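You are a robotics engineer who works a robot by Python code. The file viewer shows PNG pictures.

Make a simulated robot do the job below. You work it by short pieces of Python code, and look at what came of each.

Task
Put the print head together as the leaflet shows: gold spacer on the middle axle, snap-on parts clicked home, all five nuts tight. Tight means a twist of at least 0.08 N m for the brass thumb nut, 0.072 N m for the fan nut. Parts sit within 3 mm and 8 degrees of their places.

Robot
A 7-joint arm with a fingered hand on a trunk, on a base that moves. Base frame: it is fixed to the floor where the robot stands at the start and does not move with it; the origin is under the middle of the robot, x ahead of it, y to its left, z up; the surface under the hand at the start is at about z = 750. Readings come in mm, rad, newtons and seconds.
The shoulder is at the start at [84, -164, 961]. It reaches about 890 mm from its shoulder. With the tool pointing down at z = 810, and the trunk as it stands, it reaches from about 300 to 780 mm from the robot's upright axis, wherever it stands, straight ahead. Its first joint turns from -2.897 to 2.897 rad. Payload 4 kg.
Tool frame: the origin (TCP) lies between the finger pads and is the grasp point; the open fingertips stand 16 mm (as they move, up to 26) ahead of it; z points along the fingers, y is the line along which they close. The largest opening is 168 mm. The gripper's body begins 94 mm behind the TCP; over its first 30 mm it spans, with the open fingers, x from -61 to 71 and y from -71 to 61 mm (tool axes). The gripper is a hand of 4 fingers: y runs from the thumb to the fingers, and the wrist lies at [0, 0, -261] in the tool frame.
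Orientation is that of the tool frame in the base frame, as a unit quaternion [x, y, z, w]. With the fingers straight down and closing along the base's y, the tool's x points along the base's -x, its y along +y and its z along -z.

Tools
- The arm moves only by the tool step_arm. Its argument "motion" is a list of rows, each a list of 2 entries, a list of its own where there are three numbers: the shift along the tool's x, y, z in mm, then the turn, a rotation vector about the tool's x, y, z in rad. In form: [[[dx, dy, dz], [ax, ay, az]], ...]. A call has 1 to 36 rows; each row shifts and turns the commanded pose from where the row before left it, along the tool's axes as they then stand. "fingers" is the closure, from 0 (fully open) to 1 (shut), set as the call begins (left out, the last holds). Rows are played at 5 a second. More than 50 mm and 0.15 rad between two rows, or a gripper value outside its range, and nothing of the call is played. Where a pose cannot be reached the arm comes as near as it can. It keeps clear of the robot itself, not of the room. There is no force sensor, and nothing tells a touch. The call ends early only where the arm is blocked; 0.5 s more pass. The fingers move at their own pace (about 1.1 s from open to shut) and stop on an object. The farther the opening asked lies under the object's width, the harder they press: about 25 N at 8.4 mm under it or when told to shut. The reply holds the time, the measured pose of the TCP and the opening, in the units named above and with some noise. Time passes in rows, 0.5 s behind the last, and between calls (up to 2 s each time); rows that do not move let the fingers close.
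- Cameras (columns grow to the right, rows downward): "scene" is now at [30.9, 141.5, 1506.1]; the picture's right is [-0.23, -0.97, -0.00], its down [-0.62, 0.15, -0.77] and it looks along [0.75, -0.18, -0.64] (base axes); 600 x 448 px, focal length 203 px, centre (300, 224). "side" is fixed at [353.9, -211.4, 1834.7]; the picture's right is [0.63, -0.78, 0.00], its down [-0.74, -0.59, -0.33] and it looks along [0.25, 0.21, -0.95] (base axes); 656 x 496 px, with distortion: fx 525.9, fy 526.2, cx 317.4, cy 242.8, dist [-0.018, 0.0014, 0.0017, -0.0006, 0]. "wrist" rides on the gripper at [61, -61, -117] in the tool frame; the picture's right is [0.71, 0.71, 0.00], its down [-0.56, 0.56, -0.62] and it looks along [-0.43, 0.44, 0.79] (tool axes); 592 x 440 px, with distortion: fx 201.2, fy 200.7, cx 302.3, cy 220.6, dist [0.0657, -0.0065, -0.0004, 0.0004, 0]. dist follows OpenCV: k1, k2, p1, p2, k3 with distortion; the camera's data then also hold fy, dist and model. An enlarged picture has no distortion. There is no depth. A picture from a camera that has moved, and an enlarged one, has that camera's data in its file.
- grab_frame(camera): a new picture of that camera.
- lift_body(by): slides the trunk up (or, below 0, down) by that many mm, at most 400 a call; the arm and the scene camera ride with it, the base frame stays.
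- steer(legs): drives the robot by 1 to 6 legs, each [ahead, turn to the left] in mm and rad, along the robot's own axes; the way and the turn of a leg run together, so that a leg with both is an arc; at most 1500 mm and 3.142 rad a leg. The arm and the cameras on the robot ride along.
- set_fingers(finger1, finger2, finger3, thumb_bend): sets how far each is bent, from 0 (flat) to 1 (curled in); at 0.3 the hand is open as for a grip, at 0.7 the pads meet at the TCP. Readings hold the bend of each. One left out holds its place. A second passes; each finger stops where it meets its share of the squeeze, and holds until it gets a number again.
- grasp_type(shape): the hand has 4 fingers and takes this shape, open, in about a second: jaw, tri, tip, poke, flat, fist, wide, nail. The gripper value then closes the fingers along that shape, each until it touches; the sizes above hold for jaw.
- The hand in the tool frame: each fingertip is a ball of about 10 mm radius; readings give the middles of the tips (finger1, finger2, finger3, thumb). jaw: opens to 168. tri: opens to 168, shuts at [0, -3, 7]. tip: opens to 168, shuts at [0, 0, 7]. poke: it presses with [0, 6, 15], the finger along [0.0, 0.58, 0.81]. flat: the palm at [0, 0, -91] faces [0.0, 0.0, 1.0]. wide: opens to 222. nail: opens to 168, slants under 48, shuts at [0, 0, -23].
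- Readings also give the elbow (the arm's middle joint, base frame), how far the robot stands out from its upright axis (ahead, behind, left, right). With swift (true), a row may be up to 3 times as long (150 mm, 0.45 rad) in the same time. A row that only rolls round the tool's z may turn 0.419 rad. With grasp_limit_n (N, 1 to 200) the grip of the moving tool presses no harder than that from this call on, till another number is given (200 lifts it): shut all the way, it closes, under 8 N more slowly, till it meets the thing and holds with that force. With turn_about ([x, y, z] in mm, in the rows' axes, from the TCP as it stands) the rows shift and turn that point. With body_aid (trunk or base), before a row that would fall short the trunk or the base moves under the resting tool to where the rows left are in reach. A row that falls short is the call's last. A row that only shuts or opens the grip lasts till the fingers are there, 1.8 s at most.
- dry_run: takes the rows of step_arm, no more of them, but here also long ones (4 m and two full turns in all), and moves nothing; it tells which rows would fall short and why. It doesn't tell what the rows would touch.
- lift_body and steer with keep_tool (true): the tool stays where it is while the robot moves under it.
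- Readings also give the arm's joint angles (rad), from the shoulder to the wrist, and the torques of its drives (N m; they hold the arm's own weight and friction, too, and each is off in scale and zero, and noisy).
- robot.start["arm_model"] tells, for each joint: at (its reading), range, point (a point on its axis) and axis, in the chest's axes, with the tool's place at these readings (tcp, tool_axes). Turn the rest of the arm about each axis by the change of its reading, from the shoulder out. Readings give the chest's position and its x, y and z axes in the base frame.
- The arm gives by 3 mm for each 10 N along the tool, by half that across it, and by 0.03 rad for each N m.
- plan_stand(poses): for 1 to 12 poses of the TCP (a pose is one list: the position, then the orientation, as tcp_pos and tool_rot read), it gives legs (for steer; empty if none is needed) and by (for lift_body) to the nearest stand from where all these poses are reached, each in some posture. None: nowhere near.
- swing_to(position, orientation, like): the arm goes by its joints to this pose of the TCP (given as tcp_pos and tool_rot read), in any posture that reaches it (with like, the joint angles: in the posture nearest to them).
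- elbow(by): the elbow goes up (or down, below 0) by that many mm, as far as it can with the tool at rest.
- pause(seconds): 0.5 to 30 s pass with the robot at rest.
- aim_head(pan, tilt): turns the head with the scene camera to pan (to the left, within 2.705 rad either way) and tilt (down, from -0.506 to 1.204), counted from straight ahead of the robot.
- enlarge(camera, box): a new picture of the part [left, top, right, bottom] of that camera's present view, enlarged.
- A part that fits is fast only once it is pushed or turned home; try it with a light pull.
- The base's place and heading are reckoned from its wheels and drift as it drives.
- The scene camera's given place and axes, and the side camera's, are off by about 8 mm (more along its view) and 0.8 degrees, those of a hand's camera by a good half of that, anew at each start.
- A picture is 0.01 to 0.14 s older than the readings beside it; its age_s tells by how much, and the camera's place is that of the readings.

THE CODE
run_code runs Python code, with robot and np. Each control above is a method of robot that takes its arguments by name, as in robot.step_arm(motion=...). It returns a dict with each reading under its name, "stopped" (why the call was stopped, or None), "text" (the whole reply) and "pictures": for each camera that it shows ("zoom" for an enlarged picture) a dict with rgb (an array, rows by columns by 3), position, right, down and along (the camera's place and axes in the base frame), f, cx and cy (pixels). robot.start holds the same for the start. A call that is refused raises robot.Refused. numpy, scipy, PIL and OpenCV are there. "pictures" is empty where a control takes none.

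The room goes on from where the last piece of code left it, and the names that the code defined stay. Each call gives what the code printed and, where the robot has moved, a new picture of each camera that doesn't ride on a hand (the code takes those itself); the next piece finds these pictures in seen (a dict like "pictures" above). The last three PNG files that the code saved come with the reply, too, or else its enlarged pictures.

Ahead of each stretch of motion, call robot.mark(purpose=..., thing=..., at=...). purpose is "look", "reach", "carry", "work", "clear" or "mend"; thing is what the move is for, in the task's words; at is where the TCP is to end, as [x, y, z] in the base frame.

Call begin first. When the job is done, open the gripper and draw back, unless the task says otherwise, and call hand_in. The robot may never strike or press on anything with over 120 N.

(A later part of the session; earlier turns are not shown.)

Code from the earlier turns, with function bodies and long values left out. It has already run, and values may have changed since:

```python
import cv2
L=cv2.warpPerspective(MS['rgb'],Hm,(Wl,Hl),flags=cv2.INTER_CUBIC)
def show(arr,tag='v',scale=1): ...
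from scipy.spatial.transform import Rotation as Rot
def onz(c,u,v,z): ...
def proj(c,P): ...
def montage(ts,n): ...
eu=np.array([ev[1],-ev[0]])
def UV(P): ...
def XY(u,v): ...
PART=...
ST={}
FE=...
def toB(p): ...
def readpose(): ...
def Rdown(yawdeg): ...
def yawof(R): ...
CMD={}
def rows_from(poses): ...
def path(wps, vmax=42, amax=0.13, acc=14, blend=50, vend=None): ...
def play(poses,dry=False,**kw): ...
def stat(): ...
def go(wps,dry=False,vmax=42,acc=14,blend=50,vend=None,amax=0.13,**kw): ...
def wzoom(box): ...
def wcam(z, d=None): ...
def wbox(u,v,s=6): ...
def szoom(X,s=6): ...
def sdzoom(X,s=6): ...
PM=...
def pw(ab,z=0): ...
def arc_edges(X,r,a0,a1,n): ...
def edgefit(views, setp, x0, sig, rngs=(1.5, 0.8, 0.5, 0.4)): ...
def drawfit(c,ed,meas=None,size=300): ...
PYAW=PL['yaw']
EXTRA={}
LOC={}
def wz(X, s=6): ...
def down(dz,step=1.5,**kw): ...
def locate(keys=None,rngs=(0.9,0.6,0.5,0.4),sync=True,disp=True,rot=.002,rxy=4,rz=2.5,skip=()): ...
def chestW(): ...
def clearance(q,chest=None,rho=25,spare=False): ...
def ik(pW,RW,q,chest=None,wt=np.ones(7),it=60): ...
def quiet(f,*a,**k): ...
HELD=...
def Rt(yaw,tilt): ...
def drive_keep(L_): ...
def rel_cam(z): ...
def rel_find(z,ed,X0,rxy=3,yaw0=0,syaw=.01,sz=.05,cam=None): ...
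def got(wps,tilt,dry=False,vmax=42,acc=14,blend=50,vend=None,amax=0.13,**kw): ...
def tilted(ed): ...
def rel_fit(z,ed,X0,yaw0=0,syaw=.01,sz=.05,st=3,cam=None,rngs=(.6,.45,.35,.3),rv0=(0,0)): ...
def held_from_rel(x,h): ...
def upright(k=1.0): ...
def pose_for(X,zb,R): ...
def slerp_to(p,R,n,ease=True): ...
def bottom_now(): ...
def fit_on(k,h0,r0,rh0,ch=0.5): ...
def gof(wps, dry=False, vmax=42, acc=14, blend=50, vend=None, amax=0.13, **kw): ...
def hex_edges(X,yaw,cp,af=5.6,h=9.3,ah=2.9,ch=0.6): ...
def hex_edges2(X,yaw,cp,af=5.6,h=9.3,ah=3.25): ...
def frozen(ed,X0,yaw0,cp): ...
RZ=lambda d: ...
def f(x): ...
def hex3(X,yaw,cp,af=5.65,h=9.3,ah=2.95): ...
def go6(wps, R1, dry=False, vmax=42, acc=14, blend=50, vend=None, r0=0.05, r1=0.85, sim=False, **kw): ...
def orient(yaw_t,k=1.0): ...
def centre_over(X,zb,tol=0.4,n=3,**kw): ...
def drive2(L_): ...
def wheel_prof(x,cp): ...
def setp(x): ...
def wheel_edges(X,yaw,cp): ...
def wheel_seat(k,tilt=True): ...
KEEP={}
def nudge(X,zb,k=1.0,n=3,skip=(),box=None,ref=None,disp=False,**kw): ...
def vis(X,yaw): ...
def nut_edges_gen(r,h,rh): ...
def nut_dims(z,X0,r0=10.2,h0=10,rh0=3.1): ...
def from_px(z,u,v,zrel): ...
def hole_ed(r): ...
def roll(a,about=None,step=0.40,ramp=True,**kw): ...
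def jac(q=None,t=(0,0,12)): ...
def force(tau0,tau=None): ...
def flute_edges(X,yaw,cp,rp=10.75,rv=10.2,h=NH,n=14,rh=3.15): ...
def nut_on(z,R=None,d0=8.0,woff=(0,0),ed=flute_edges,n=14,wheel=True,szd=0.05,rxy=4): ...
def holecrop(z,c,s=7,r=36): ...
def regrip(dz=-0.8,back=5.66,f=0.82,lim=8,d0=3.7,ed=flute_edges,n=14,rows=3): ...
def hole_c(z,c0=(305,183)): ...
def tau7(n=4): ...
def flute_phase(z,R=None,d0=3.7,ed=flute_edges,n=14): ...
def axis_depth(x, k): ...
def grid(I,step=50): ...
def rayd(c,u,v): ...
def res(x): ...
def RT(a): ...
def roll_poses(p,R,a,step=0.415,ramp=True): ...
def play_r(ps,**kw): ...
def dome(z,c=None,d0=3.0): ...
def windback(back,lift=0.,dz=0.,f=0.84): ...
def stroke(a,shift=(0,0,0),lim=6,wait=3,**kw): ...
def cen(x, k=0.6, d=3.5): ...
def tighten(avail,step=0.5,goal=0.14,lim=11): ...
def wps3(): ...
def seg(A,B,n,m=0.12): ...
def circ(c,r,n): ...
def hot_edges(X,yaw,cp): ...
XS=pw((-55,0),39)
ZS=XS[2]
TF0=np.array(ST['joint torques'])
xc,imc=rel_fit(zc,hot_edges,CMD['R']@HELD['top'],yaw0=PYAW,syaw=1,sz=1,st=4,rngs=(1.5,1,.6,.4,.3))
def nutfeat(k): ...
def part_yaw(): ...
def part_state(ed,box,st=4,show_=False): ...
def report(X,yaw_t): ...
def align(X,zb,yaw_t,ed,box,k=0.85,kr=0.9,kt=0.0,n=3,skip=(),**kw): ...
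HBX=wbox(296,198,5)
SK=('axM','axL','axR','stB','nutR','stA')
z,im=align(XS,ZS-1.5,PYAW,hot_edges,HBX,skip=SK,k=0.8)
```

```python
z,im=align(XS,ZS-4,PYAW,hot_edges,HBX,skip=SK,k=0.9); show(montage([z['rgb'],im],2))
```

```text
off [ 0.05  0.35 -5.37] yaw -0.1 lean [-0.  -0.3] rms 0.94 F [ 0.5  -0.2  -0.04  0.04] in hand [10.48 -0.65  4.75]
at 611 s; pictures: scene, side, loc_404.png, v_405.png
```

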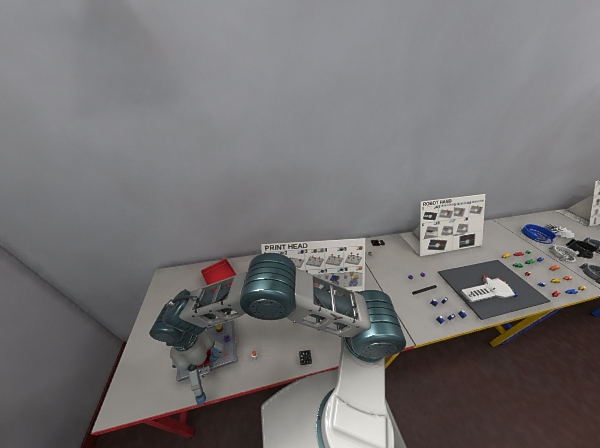

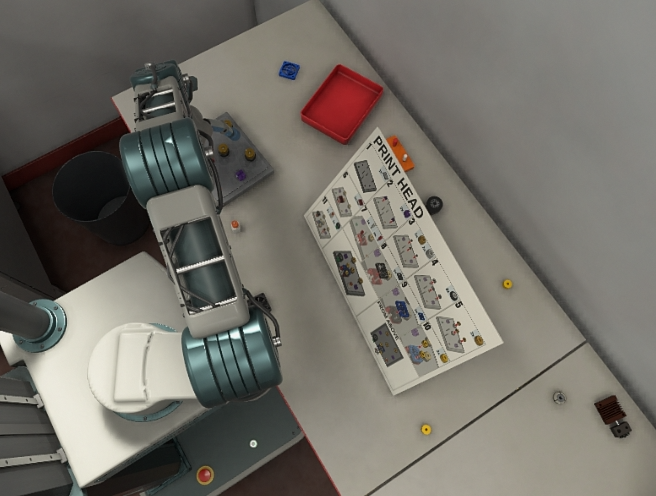

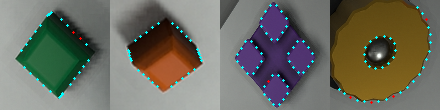

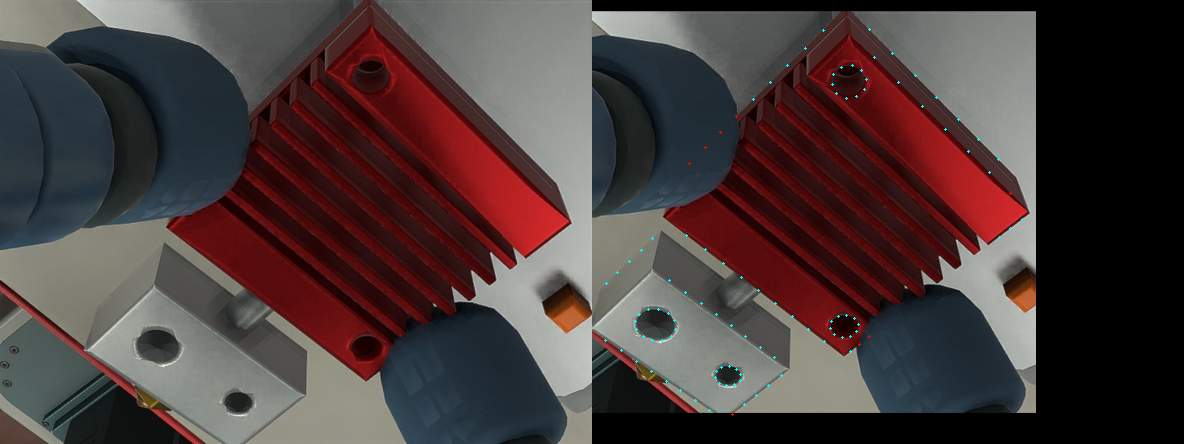

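```python
for zb_ in (-16,-28):
    z,im=align(XS,ZS+zb_,PYAW,hot_edges,HBX,skip=SK,k=0.7,n=4)
    F=force(TF0); a=LOC['R']@HELD['axis']
    if F[2]>2.5 or np.degrees(np.hypot(*a[:2]))>2.5: break
w=robot.grab_frame(camera='wrist')['pictures']['wrist']; print(ST['fingertips']); a=szoom(pw((-10,0),20),6)
show(montage([w['rgb'],z['rgb'],a['rgb']],3))
```

```text
off [  0.01   0.39 -13.87] yaw 0.39 lean [-0.1 -0.3] rms 0.86 F [ 0.6  -0.14 -1.09  0.04] in hand [10.49 -0.64  4.71]
off [ -0.33  -0.43 -28.92] yaw -0.21 lean [-0.3 -0.6] rms 1.01 F [ 0.78 -0.06  0.12  0.04] in hand [10.52 -0.62  4.69]
[[96.8, 0.2, 5.2], [0.5, 28.1, 6.5], [-97.9, -0.3, 5.3], [-0.1, -27.0, 6.4]]
at 613 s; pictures: scene, side, loc_406.png, loc_407.png, v_408.png
```

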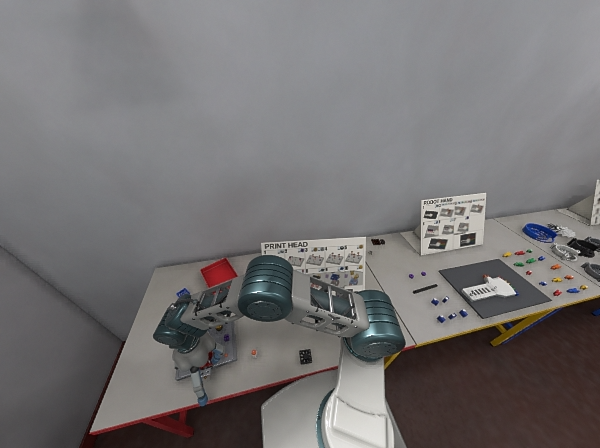

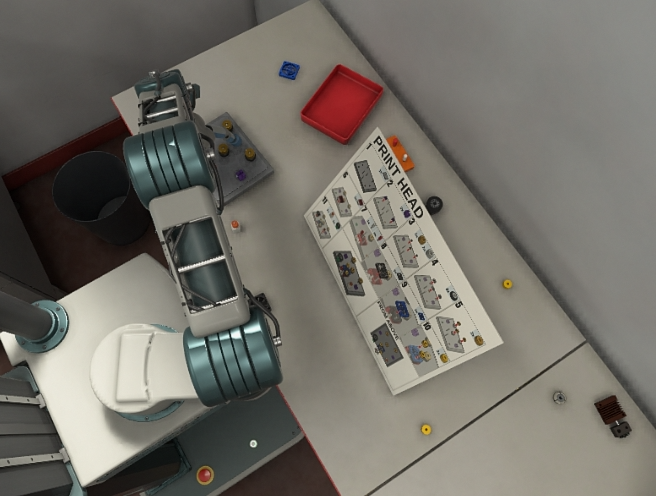

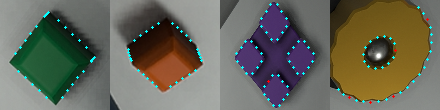

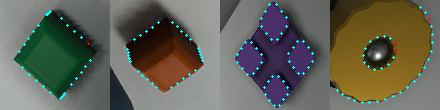

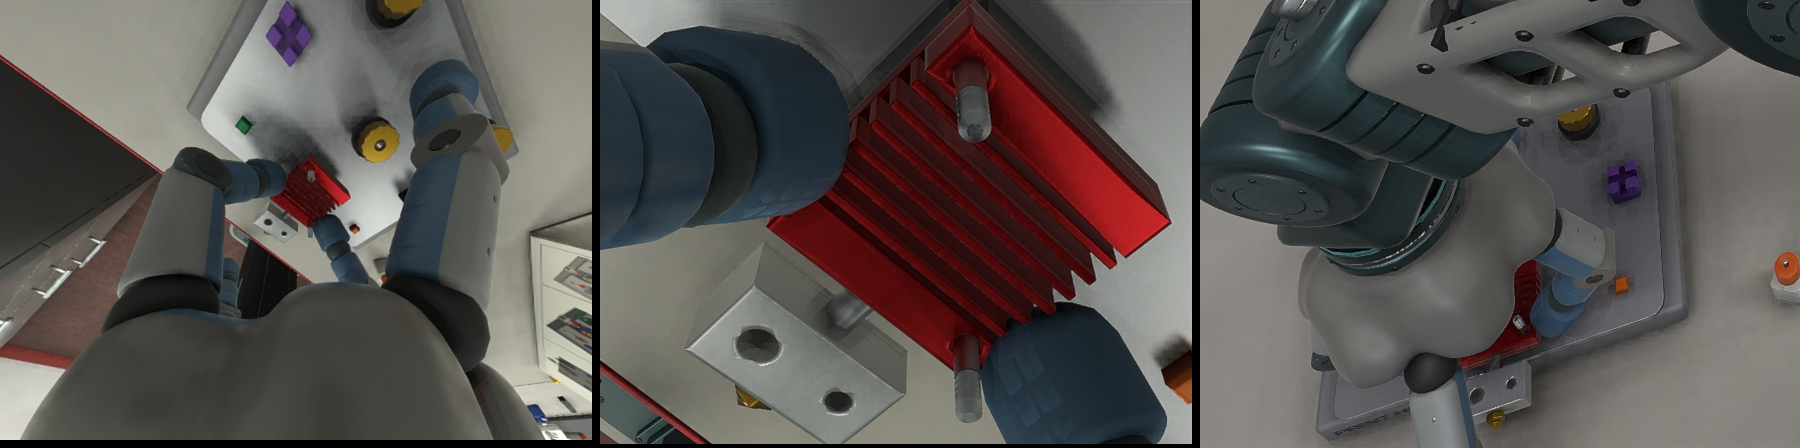

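```python
z,im=align(XS,ZS-38.7,PYAW,hot_edges,HBX,skip=SK,k=0.6,n=5); print(ST['fingertips']); show(montage([z['rgb'],im],2))
```

```text
off [ -0.12   0.66 -38.97] yaw -0.15 lean [-0.1 -0.1] rms 0.94 F [ 0.72 -0.29  0.63  0.02] in hand [10.46 -0.61  4.91]
[[96.8, 0.2, 5.2], [0.5, 28.1, 6.5], [-97.9, -0.3, 5.3], [-0.1, -27.0, 6.4]]
at 615 s; pictures: scene, side, loc_409.png, v_410.png
```

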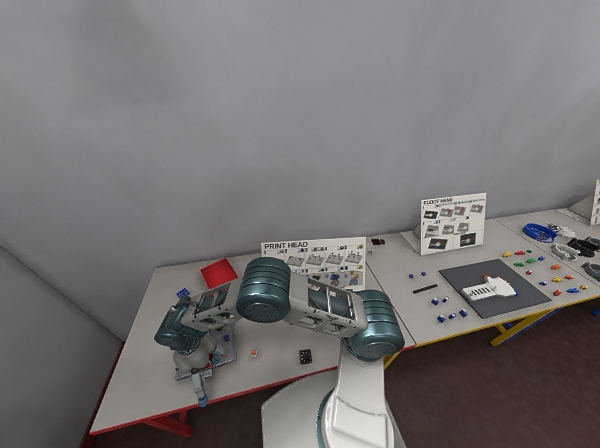

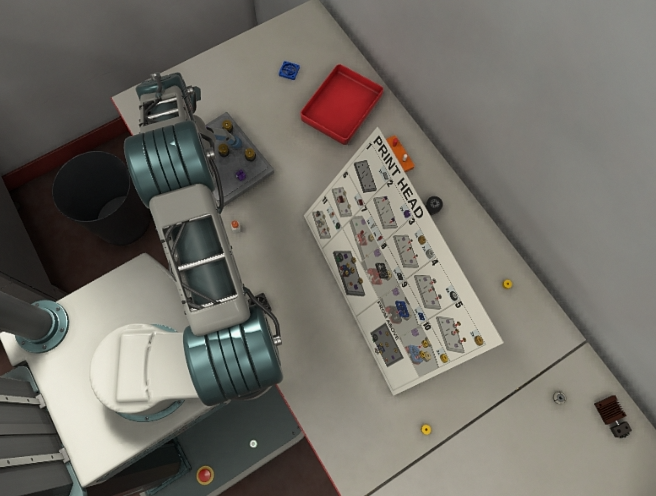

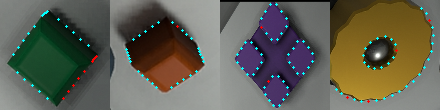

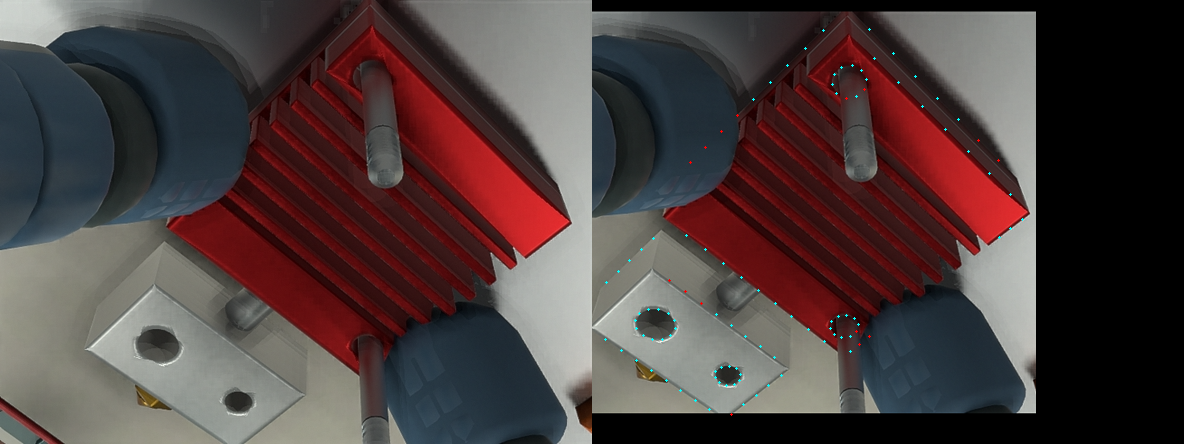

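```python
CMD['p']=LOC['p'].copy(); down(0.7)
robot.mark(purpose='clear',thing='hot end',at=list(toB(CMD['p']+[0,0,8])))
p,R=CMD['p'].copy(),CMD['R'].copy()
play([(p,R),(p+[0,0,1],R),(p+[0,0,4],R),(p+[0,0,9],R)],fingers=0.68); stat()
quiet(locate,sync=False,disp=False,skip=('axM','axL','axR','nutR','stA','stB'))
def seat_fit(ed,X0,yaw0,z=None,s=5,st=2,sz=1.5,rngs=(1.0,.6,.4,.3),Xv=None):
    z=z or wz(X0 if Xv is None else Xv,s); st_={}; et=tilted(ed)
    def setp(x): st_['x']=x
    e=lambda cp: et(X0+st_['x'][:3],yaw0+st_['x'][3],cp,st_['x'][4:6])
    x,s_,meas=edgefit([((lambda x:z),e,False)],setp,np.zeros(6),np.array([1,1,sz,2,st,st]),rngs=rngs)
    print('seat offset',x.round(2),'n',meas[0][2].sum(),'rms',np.sqrt(np.mean(s_.fun[6:]**2)).round(2)); return x,drawfit(z,e,meas[0],500)
xh,im=seat_fit(hot_edges,pw((-55,0),12),PYAW,Xv=pw((-66,0),8)); show(im)
show(montage([KEEP['pins1']['rgb'],cv2.resize(L[590:690,570:850],None,fx=3,fy=3,interpolation=cv2.INTER_CUBIC)],2)); print(PART['pinr'] if 'pinr' in PART else PART.keys(),[ (k,FE[k]) for k in FE if 'pin' in k] )
```

```text
t 614.8 read-cmd [ 4.83 -0.18  0.47] [ 0.25 -0.27 -0.9 ] cmd [610.7  329.97 790.02] -103.7 w 38.8 tips [0.5, 28.1, 6.5] [-0.1, -27.0, 6.4] 
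 q [0.511, -1.843, 0.948, 1.382, 0.003, 0.806, 2.817] tau [-0.92, 0.16, -14.24, -4.7, -0.06, -0.25, 0.02] chest z 1099.3
t 616.7 read-cmd [3.73 0.71 1.77] [ 0.25 -0.27 -0.9 ] cmd [610.7  329.97 799.02] -103.7 w 52.7 tips [-0.2, 37.2, 6.7] [0.6, -36.9, 7.2] 
 q [0.517, -1.847, 0.923, 1.391, 0.003, 0.82, 2.817] tau [-0.77, 0.32, -15.49, -5.26, 0.01, 0.04, 0.04] chest z 1099.2
seat offset [-0.1   0.65  0.01 -0.09  0.31  0.08] n 97 rms 1.24
[938.28  34.29 783.66] []
at 617 s; pictures: scene, side, loc_411.png, v_412.png, v_413.png
```

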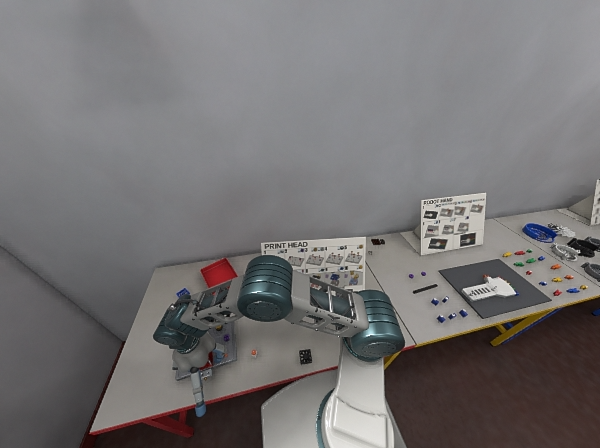

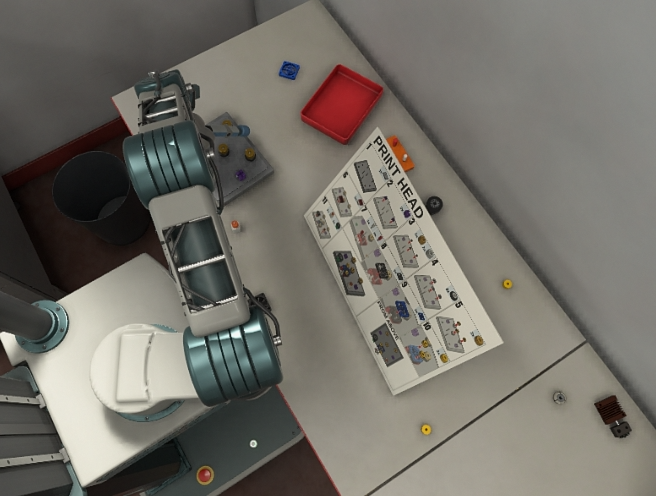

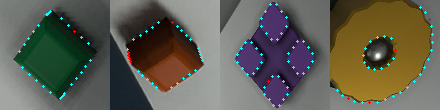

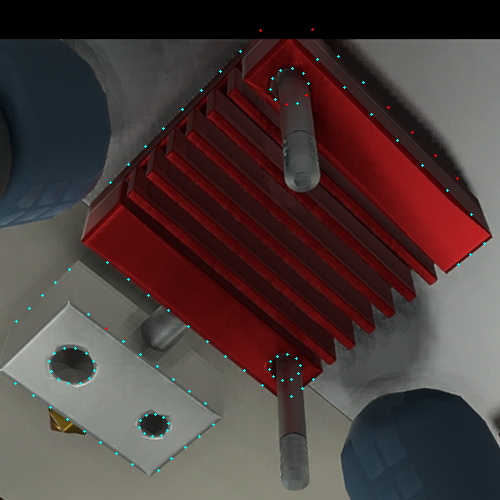

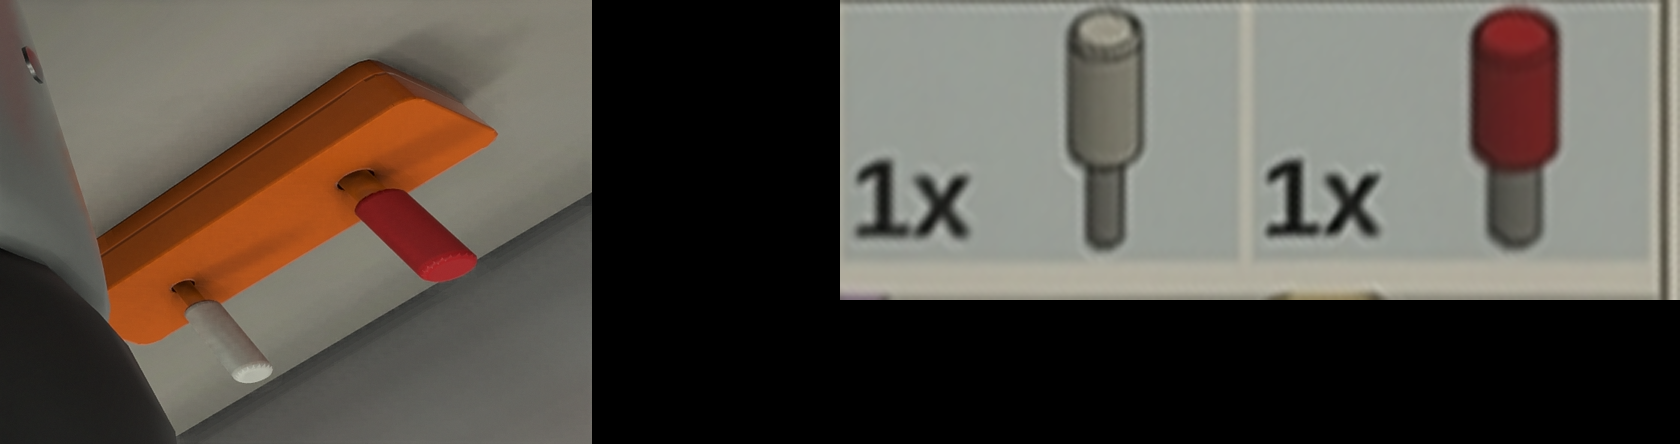

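```python
HOT=dict(c=pw((-55,0),12)+np.r_[xh[:2],0],yaw=PYAW+xh[3])
Xv=np.array([930,130,770.]); a=sdzoom(Xv,3); b=szoom(Xv,5)
show(montage([grid(a['rgb']),grid(b['rgb'])],2)); print({k:np.round(v,1) for k,v in PART.items() if k in('pinr','pinw','blower','guard','fannut1','fannut2','fan','probe')})
```

```text
{'fannut1': array([ 480.3, -374.8,  758.9]), 'pinr': array([938.3,  34.3, 783.7]), 'fannut2': array([ 823.3, -343.3,  758.9]), 'fan': array([462.6,  33.6, 758.5]), 'guard': array([950.2, 358. , 756.9]), 'probe': array([561.5, 183. , 789.2]), 'pinw': array([920.3,  -5.7, 760.9]), 'blower': array([ 874.6, -120.9,  766.3])}
at 617 s; pictures: v_414.png
```

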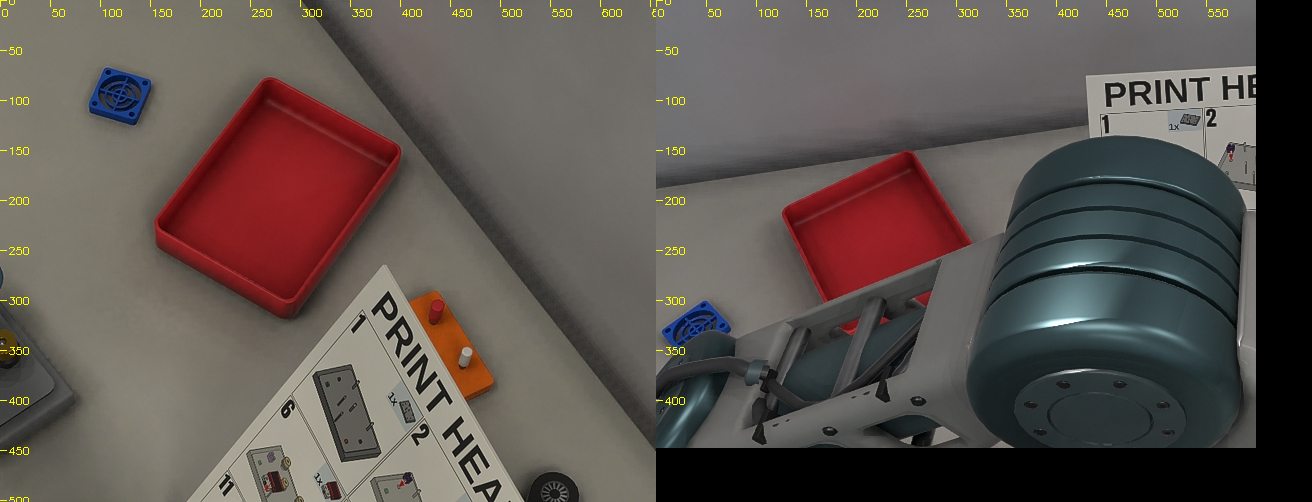

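```python
def tri2(c1,p1,c2,p2):
    d1,d2=rayd(c1,*p1),rayd(c2,*p2); t=np.linalg.lstsq(np.c_[d1,-d2],c2['position']-c1['position'],rcond=None)[0]; A,B=c1['position']+t[0]*d1,c2['position']+t[1]*d2; return (A+B)/2,np.linalg.norm(A-B)
print(tri2(a,(268,76),b,(125,210)),tri2(a,(402,148),b,(255,150)))
for zt in (775,780): print([ (onz(a,u,v,zt).round(0),UV(onz(a,u,v,zt)).round(0)) for u,v in ((268,76),(402,148),(291,303),(154,224))])
print('foot',onz(a,287,319,749),onz(a,157,246,749))
cp,cR=chestW(); chF=(cp+np.r_[eu*133,0],cR); PW_=np.array([920.3,-5.7,786.]); PR_=np.array([938.3,34.3,786.])
for P in (PW_,PR_):
    for yw in (-40,-30,-20,-10,0,10):
        q,e=ik(P,Rdown(yw),np.array([0.7,-1.3,1.0,1.1,0,0.9,0.9]),chF); print(P[:2],yw,round(e),clearance(q,chF,22,True))
```

```text
(array([1029.16,  267.26,  774.16]), np.float64(2.329549953916439)) (array([1038.35,  140.58,  777.62]), np.float64(0.2838172322223316))
[(array([1027.,  266.,  775.]), array([881., 592.])), (array([1040.,  141.,  775.]), array([934., 479.])), (array([875., 125., 775.]), array([784., 408.])), (array([863., 250., 775.]), array([731., 522.]))]
[(array([1024.,  264.,  780.]), array([879., 589.])), (array([1037.,  140.,  780.]), array([932., 476.])), (array([872., 123., 780.]), array([782., 406.])), (array([861., 248., 780.]), array([730., 519.]))]
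foot [874.58 126.53 749.  ] [861.87 246.64 749.  ]
[920.3  -5.7] -40 0 [30. 37. 35. 27.]
[920.3  -5.7] -30 0 [30. 37. 28. 24.]
[920.3  -5.7] -20 0 [30. 37. 23. 23.]
[920.3  -5.7] -10 0 [30. 37. 21. 24.]
[920.3  -5.7] 0 0 [30. 37. 24. 26.]
[920.3  -5.7] 10 0 [30. 37. 29. 24.]
[938.3  34.3] -40 0 [34. 31. 39. 23.]
[938.3  34.3] -30 0 [34. 31. 58. 20.]
[938.3  34.3] -20 0 [33. 31. 53. 19.]
[938.3  34.3] -10 0 [33. 31. 45. 20.]
[938.3  34.3] 0 0 [33. 31. 40. 23.]
[938.3  34.3] 10 0 [33. 31. 38. 20.]
at 617 s; pictures: none, as the robot has not moved
```

```python
CMD['p']=LOC['p'].copy(); P0=np.r_[CMD['p'][:2],872]
go([(P0,-92)],vmax=32,acc=12)
robot.mark(purpose='reach',thing='white pin',at=list(toB(PW_)))
drive2(133); LOC['bias']=np.array([-2.5,0,0])
def xy(u,v,z): return np.r_[XY(u,v)[:2],z]
YP=-30.; print(UV(CMD['p']),UV(PW_),UV(PR_))
wps=[(xy(720,500,872),-45),(xy(858,470,868),YP),(np.r_[PW_[:2]+[-3,2],862],YP),(np.r_[PW_[:2],812],YP)]
ps=path(wps,vmax=40,acc=12,blend=50,vend=5); q=np.array(ST['joint angles'])
for p_,R_ in ps+[(PW_,Rdown(YP))]:
    q,e=ik(p_,R_,q); print(UV(p_).round(0),round(p_[2]),round(yawof(R_)),round(e),clearance(q,None,22,True))
print(robot.dry_run(motion=rows_from(ps))['text'])
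```

```text
t 618.1 read-cmd [5.16 1.55 0.49] [ 0.17 -0.13 -0.56] cmd [609.95 329.17 872.  ] -92.0 w 53.7 tips [0.1, 35.9, 7.0] [0.4, -35.9, 6.6] 
 q [0.496, -1.827, 0.759, 1.408, 0.003, 0.97, 2.608] tau [-0.75, 0.19, -14.76, -5.76, 0.1, 0.0, 0.08] chest z 1099.2
base [314.9, 43.3, -0.339] [284.3  142.41]
t 619.5 read-cmd [5.16 1.55 0.49] [ 0.05 -0.24 -0.56] cmd [732.41 284.02 872.88] -92.0 w 53.7 tips [0.1, 35.9, 7.0] [0.4, -35.9, 6.6] 
 q [0.496, -1.829, 0.759, 1.408, 0.009, 0.972, 2.606] tau [-0.16, 0.08, -15.0, -5.09, 0.15, -0.13, -0.01] chest z 1100.8
[596.59 511.04] [870.01 300.12] [873.71 343.83]
[602. 511.] 873 -90 0 [215. 284. 150. 236.]
[614. 510.] 873 -85 0 [209. 273. 146. 228.]
[631. 508.] 873 -79 0 [199. 257. 144. 217.]
[650. 506.] 873 -72 0 [189. 238. 145. 207.]
[669. 505.] 872 -65 0 [179. 220. 130. 198.]
[689. 503.] 872 -57 0 [169. 200. 105. 190.]
[713. 499.] 872 -50 0 [158. 177.  83. 178.]
[746. 494.] 871 -43 0 [146. 146.  69. 152.]
[784. 486.] 870 -38 0 [135. 110.  63. 112.]
[822. 477.] 869 -34 0 [129.  74.  66.  73.]
[851. 453.] 868 -31 0 [118.  47.  74.  43.]
[861. 416.] 866 -30 0 [105.  40.  74.  33.]
[863. 377.] 865 -30 0 [96. 40. 78. 31.]
[865. 338.] 863 -30 0 [86. 40. 69. 29.]
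[867. 308.] 852 -30 0 [78. 40. 52. 27.]
[869. 300.] 831 -30 0 [63. 38. 43. 25.]
[870. 300.] 817 -30 0 [53. 38. 39. 24.]
[870. 300.] 812 -30 0 [50. 37. 37. 24.]
[870. 300.] 786 -30 0 [32. 37. 28. 24.]
every row is in reach
fingertips at the last pose, as now bent (base frame): [[987.0, 104.0, 827.0], [954.0, -21.0, 807.0], [860.0, -109.0, 827.0], [893.0, 16.0, 807.0]]
at 619 s; pictures: scene, side
```

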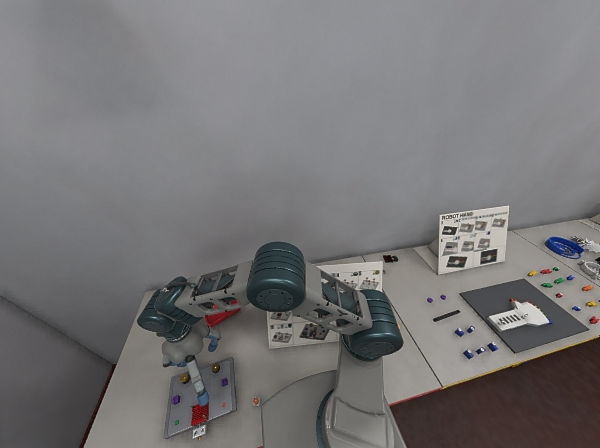

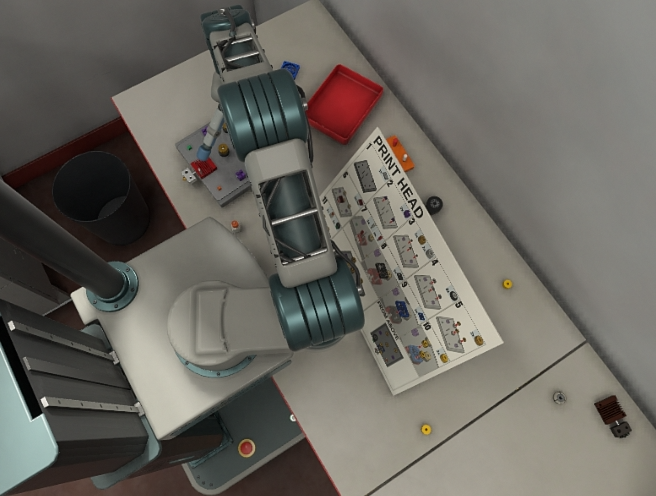

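```python
CMD['p']=readpose()[0]+[-2.5,0,0]
go(wps,vmax=40,acc=12,blend=50,vend=5,fingers=0.85,grasp_limit_n=4); print(ST['fingertips'],clearance(np.array(ST['joint angles']),None,22,True)); TF0=np.array(ST['joint torques'])
w=robot.grab_frame(camera='wrist')['pictures']['wrist']; z=wzoom(wbox(315,170,6))
show(w['rgb']); show(cv2.resize(grid(z['rgb']),None,fx=2,fy=2,interpolation=cv2.INTER_CUBIC))
```

```text
t 623.4 read-cmd [ 2.36 -1.13  1.22] [-0.03 -0.32 -0.59] cmd [920.3  -5.7 812. ] -30.0 w 25.2 tips [-0.2, 21.7, 5.8] [-0.3, -21.9, 6.9] 
 q [0.723, -1.309, 0.946, 1.286, 0.003, 0.904, 0.782] tau [-0.45, -0.13, -15.95, -5.3, 0.08, -0.06, 0.05] chest z 1098.6
[[124.5, 0.5, -12.8], [-0.2, 21.7, 5.8], [-124.2, -0.4, -12.9], [-0.3, -21.9, 6.9]] [52. 36. 40. 21.]
at 623 s; pictures: scene, side, v_415.png, v_416.png
```

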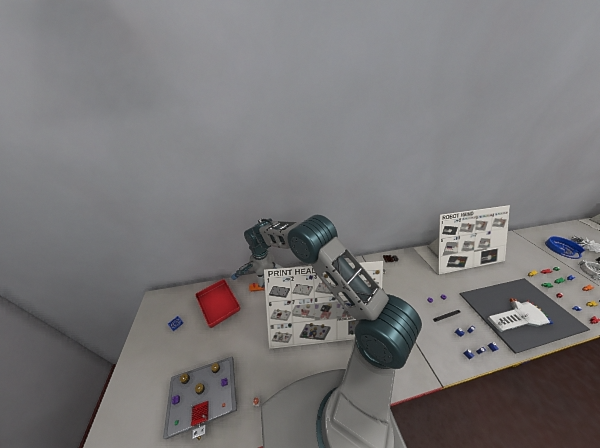

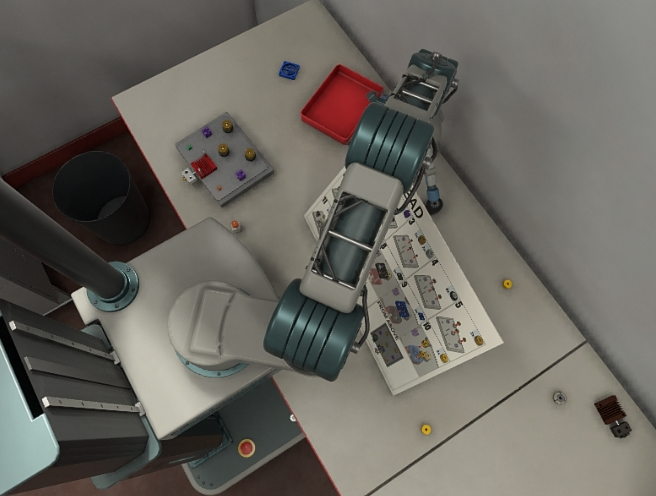

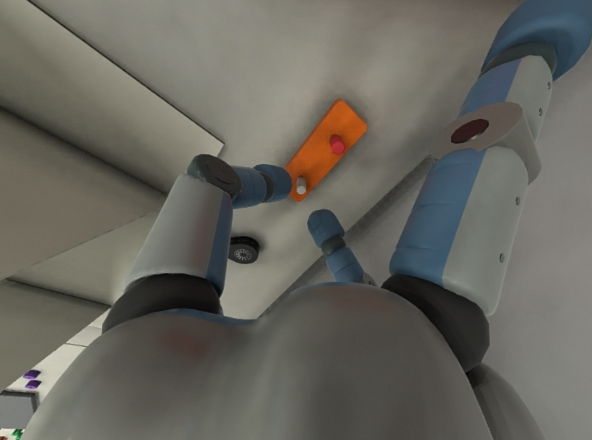

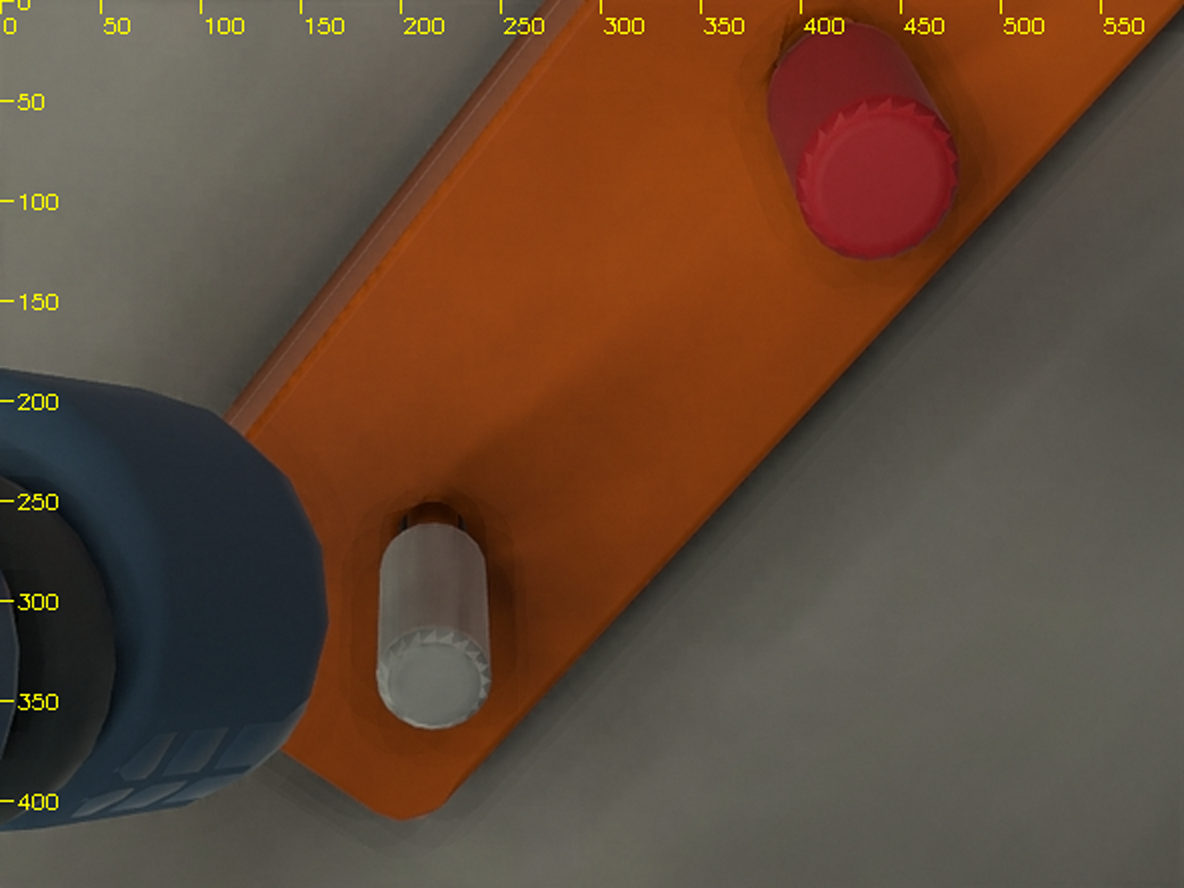

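```python
KEEP['blow1']=wcam(wzoom(wbox(243,248,6))); k1=KEEP['pins1']; cz=wcam(z); c=rel_cam(z); pr=readpose()[0]
show(cv2.resize(grid(k1['rgb'][130:400,130:500],25),None,fx=3.5,fy=3.5,interpolation=cv2.INTER_CUBIC))
for nm,p1,p2,hb,ho in (('white',(252,373),(217,339),(203,313),(184,288)),('red',(448,267),(439,90),(380,205),(356,180))):
    X,r_=tri2(k1,p1,cz,p2); print(nm,X.round(1),'miss',round(r_,1),'rel to reading',(X-pr).round(1))
    hs=np.arange(0,35,.1)
    for uv in (hb,ho):
        d=[np.linalg.norm(proj(k1,X-[0,0,h])+(np.array(p1)-proj(k1,X))-uv) for h in hs]; print('  below top',hs[np.argmin(d)].round(1),round(min(d),1))
    dist=(X-cz['position'])@cz['along']; print('  px/mm',cz['f']/dist)
show(KEEP['blow1']['rgb'])
```

```text
white [922.5  -5.7 782.4] miss 1.1 rel to reading [ -0.2   1.1 -30.8]
  below top 15.9 0.2
  below top 22.9 1.3
  px/mm 7.096671684443987
red [940.4  34.9 782.9] miss 0.9 rel to reading [ 17.8  41.7 -30.3]
  below top 16.5 1.0
  below top 23.2 1.0
  px/mm 8.111549697943133
at 623 s; pictures: v_417.png, v_418.png
```

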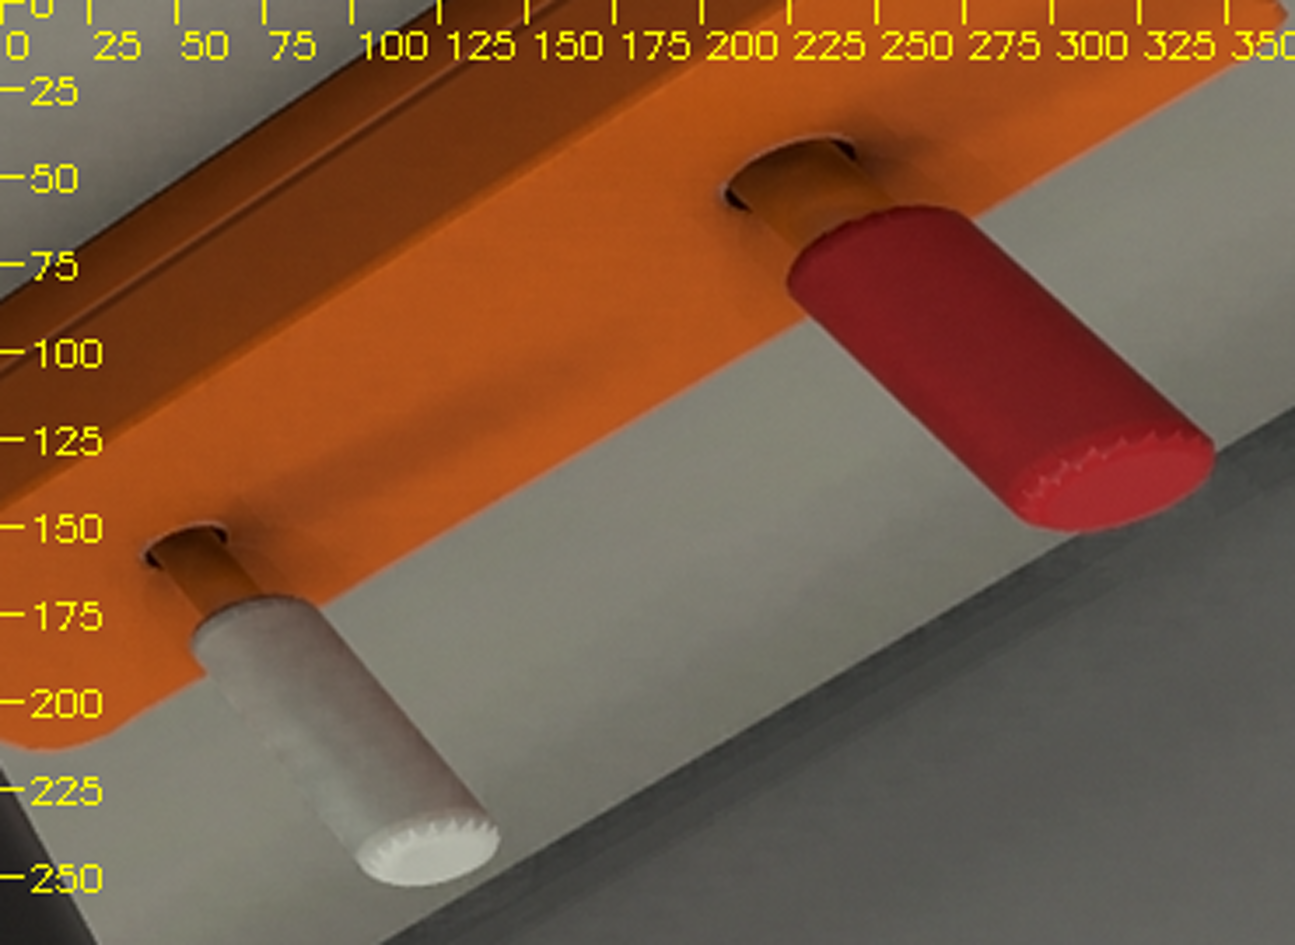

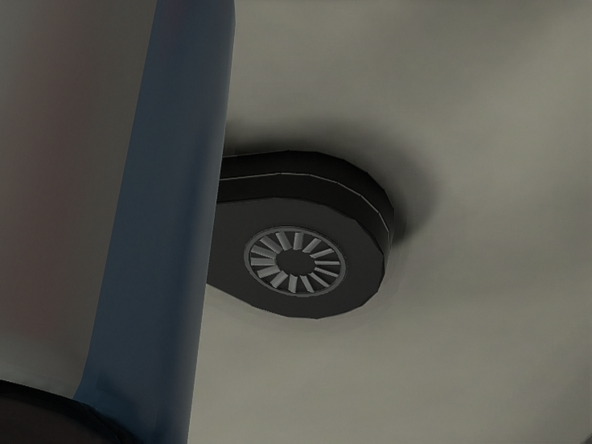

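```python
def pin_edges_gen(r,hh=16.0,rs=None,ls=0):
    def ed(X,yaw,cp):
        d=(cp-X)[:2]; a=np.arctan2(d[1],d[0]); n=np.array([-np.sin(a),np.cos(a),0])
        parts=[arc_edges(X-[0,0,.35],r-.1,a+1.6,a+2*np.pi-1.6,12)[:2],arc_edges(X-[0,0,hh-.1],r-.05,a-1.2,a+1.2,8)[:2]]
        for s in(1,-1): parts.append(seg(X+n*r*s-[0,0,1],X+n*r*s-[0,0,hh-.5],7,.05))
        if rs:
            parts.append(arc_edges(X-[0,0,hh+ls-.5],rs-.1,a-1.0,a+1.0,5)[:2])
            for s in(1,-1): parts.append(seg(X+n*rs*s-[0,0,hh+4.5],X+n*rs*s-[0,0,hh+ls-1],4,.05))
        P=np.concatenate([q[0] for q in parts]); return P,np.concatenate([q[1] for q in parts]),np.ones(len(P),bool)
    return ed
pinw_e=pin_edges_gen(4.0); pinr_e=pin_edges_gen(5.0)
x,im=rel_fit(z,pinw_e,onz(c,217,339,-30.3),sz=.05,st=2,rngs=(.5,.4,.3))
p=CMD['p'].copy(); R=CMD['R']; gc=R@np.array([0,-0.3,0]); d=np.r_[x[:2]-gc[:2],x[2]+2.9]; print(d)
play([(p+[d[0]*a,d[1]*a,d[2]*b],R) for a,b in ((.5,.2),(1,.52),(1,.8),(1,.95),(1,1))]); stat(); print(force(TF0).round(2))
z2=wzoom(wbox(300,210,6)); x2,im2=rel_find(z2,pinw_e,np.r_[0,0,x[2]+pr[2]-readpose()[0][2]],rxy=3,sz=.05); show(montage([im,im2,z2['rgb']],3))
```

```text
rel [  0.24   0.35 -30.3    0.     4.27   1.25] n 34 rms 0.3
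[  0.5   0.2 -27.4]
t 624.6 read-cmd [ 1.57 -1.41  1.02] [-0.03 -0.32 -0.59] cmd [920.8  -5.5 784.6] -30.0 w 25.2 tips [-0.2, 21.7, 5.8] [-0.3, -21.9, 6.9] 
 q [0.714, -1.297, 1.004, 1.288, 0.003, 0.845, 0.78] tau [-0.09, -0.29, -16.12, -4.69, 0.02, -0.08, 0.02] chest z 1098.6
[ 0.37  0.04  0.41 -0.03]
rel [ 0.61  1.93 -2.69  0.  ] along tool [ 1.98 -0.43  2.69] n 27 rms 0.65
at 625 s; pictures: scene, side, v_419.png
```

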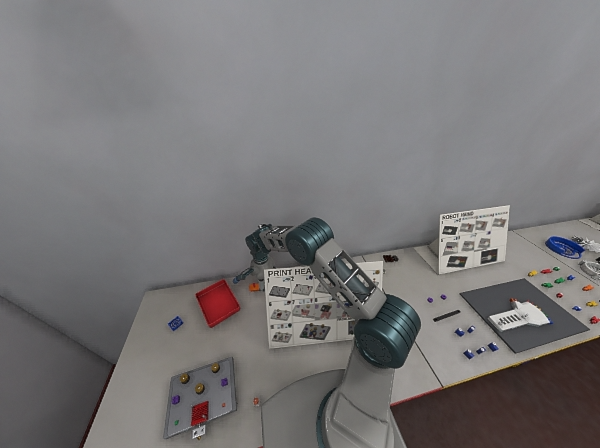

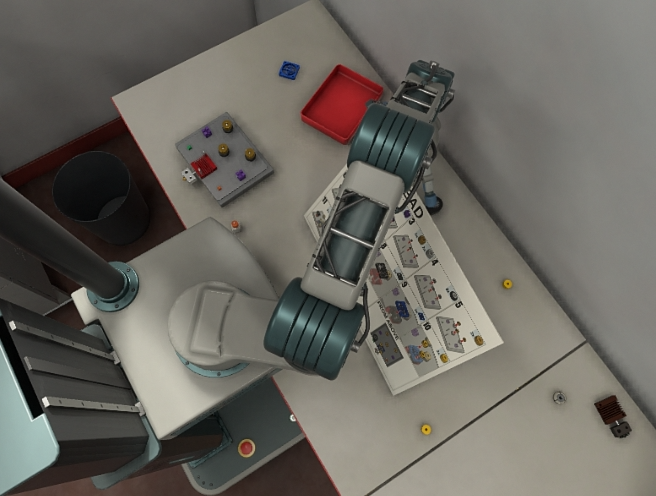

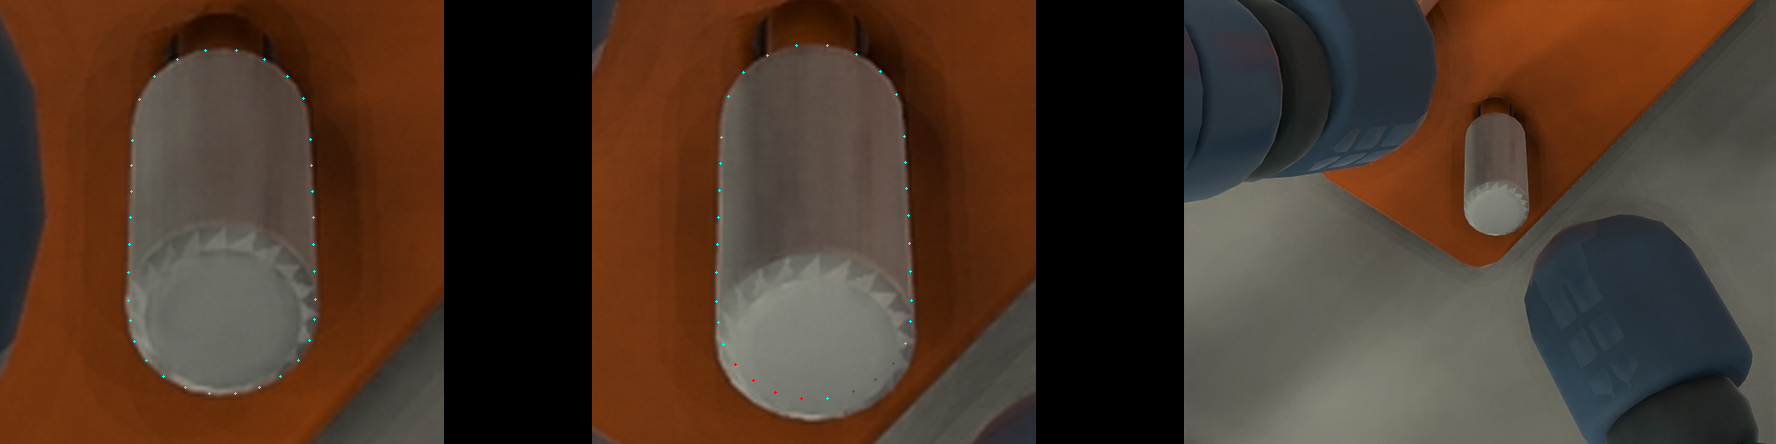

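```python
def fit_len(z,r,X0):
    c=rel_cam(z); st_={}
    def setp(x): st_['x']=x
    e=lambda cp: pin_edges_gen(st_['x'][3],st_['x'][2])(np.r_[st_['x'][:2],X0[2]],0,cp)
    x,s,meas=edgefit([((lambda x:c),e,False)],setp,np.r_[X0[:2],17.5,r],np.array([1,1,2,.3]),rngs=(.6,.4,.3)); print('x y hh r',x,meas[0][2].sum()); return x,drawfit(c,e,meas[0],444)
xl,im=fit_len(z2,4.0,onz(rel_cam(z2),312,208.5,-2.7)); PHH=xl[2]; pinw_e=pin_edges_gen(4.0,PHH); pinr_e=pin_edges_gen(5.0,PHH); print(CMD['R'].T@np.r_[xl[:2],0])
q=CMD['p']+np.r_[xl[:2]-gc[:2],0]*0.85
play(slerp_to(q,CMD['R'],2),fingers=0.895); z3=wzoom(wbox(300,210,6)); x3,im3=rel_find(z3,pinw_e,[0,0,-2.7],rxy=2,sz=.05); show(montage([im,im3,z3['rgb']],3)); print(ST['fingertips'])
```

```text
x y hh r [ 0.87  1.02 17.52  4.1 ] 34
[1.32 0.25 0.  ]
rel [ 0.54 -0.55 -2.69  0.  ] along tool [-0.21  0.74  2.69] n 34 rms 0.89
[[117.2, 0.6, -6.3], [-0.2, 13.7, 4.2], [-117.0, 0.1, -7.0], [-0.5, -15.8, 5.2]]
at 627 s; pictures: scene, side, v_420.png
```

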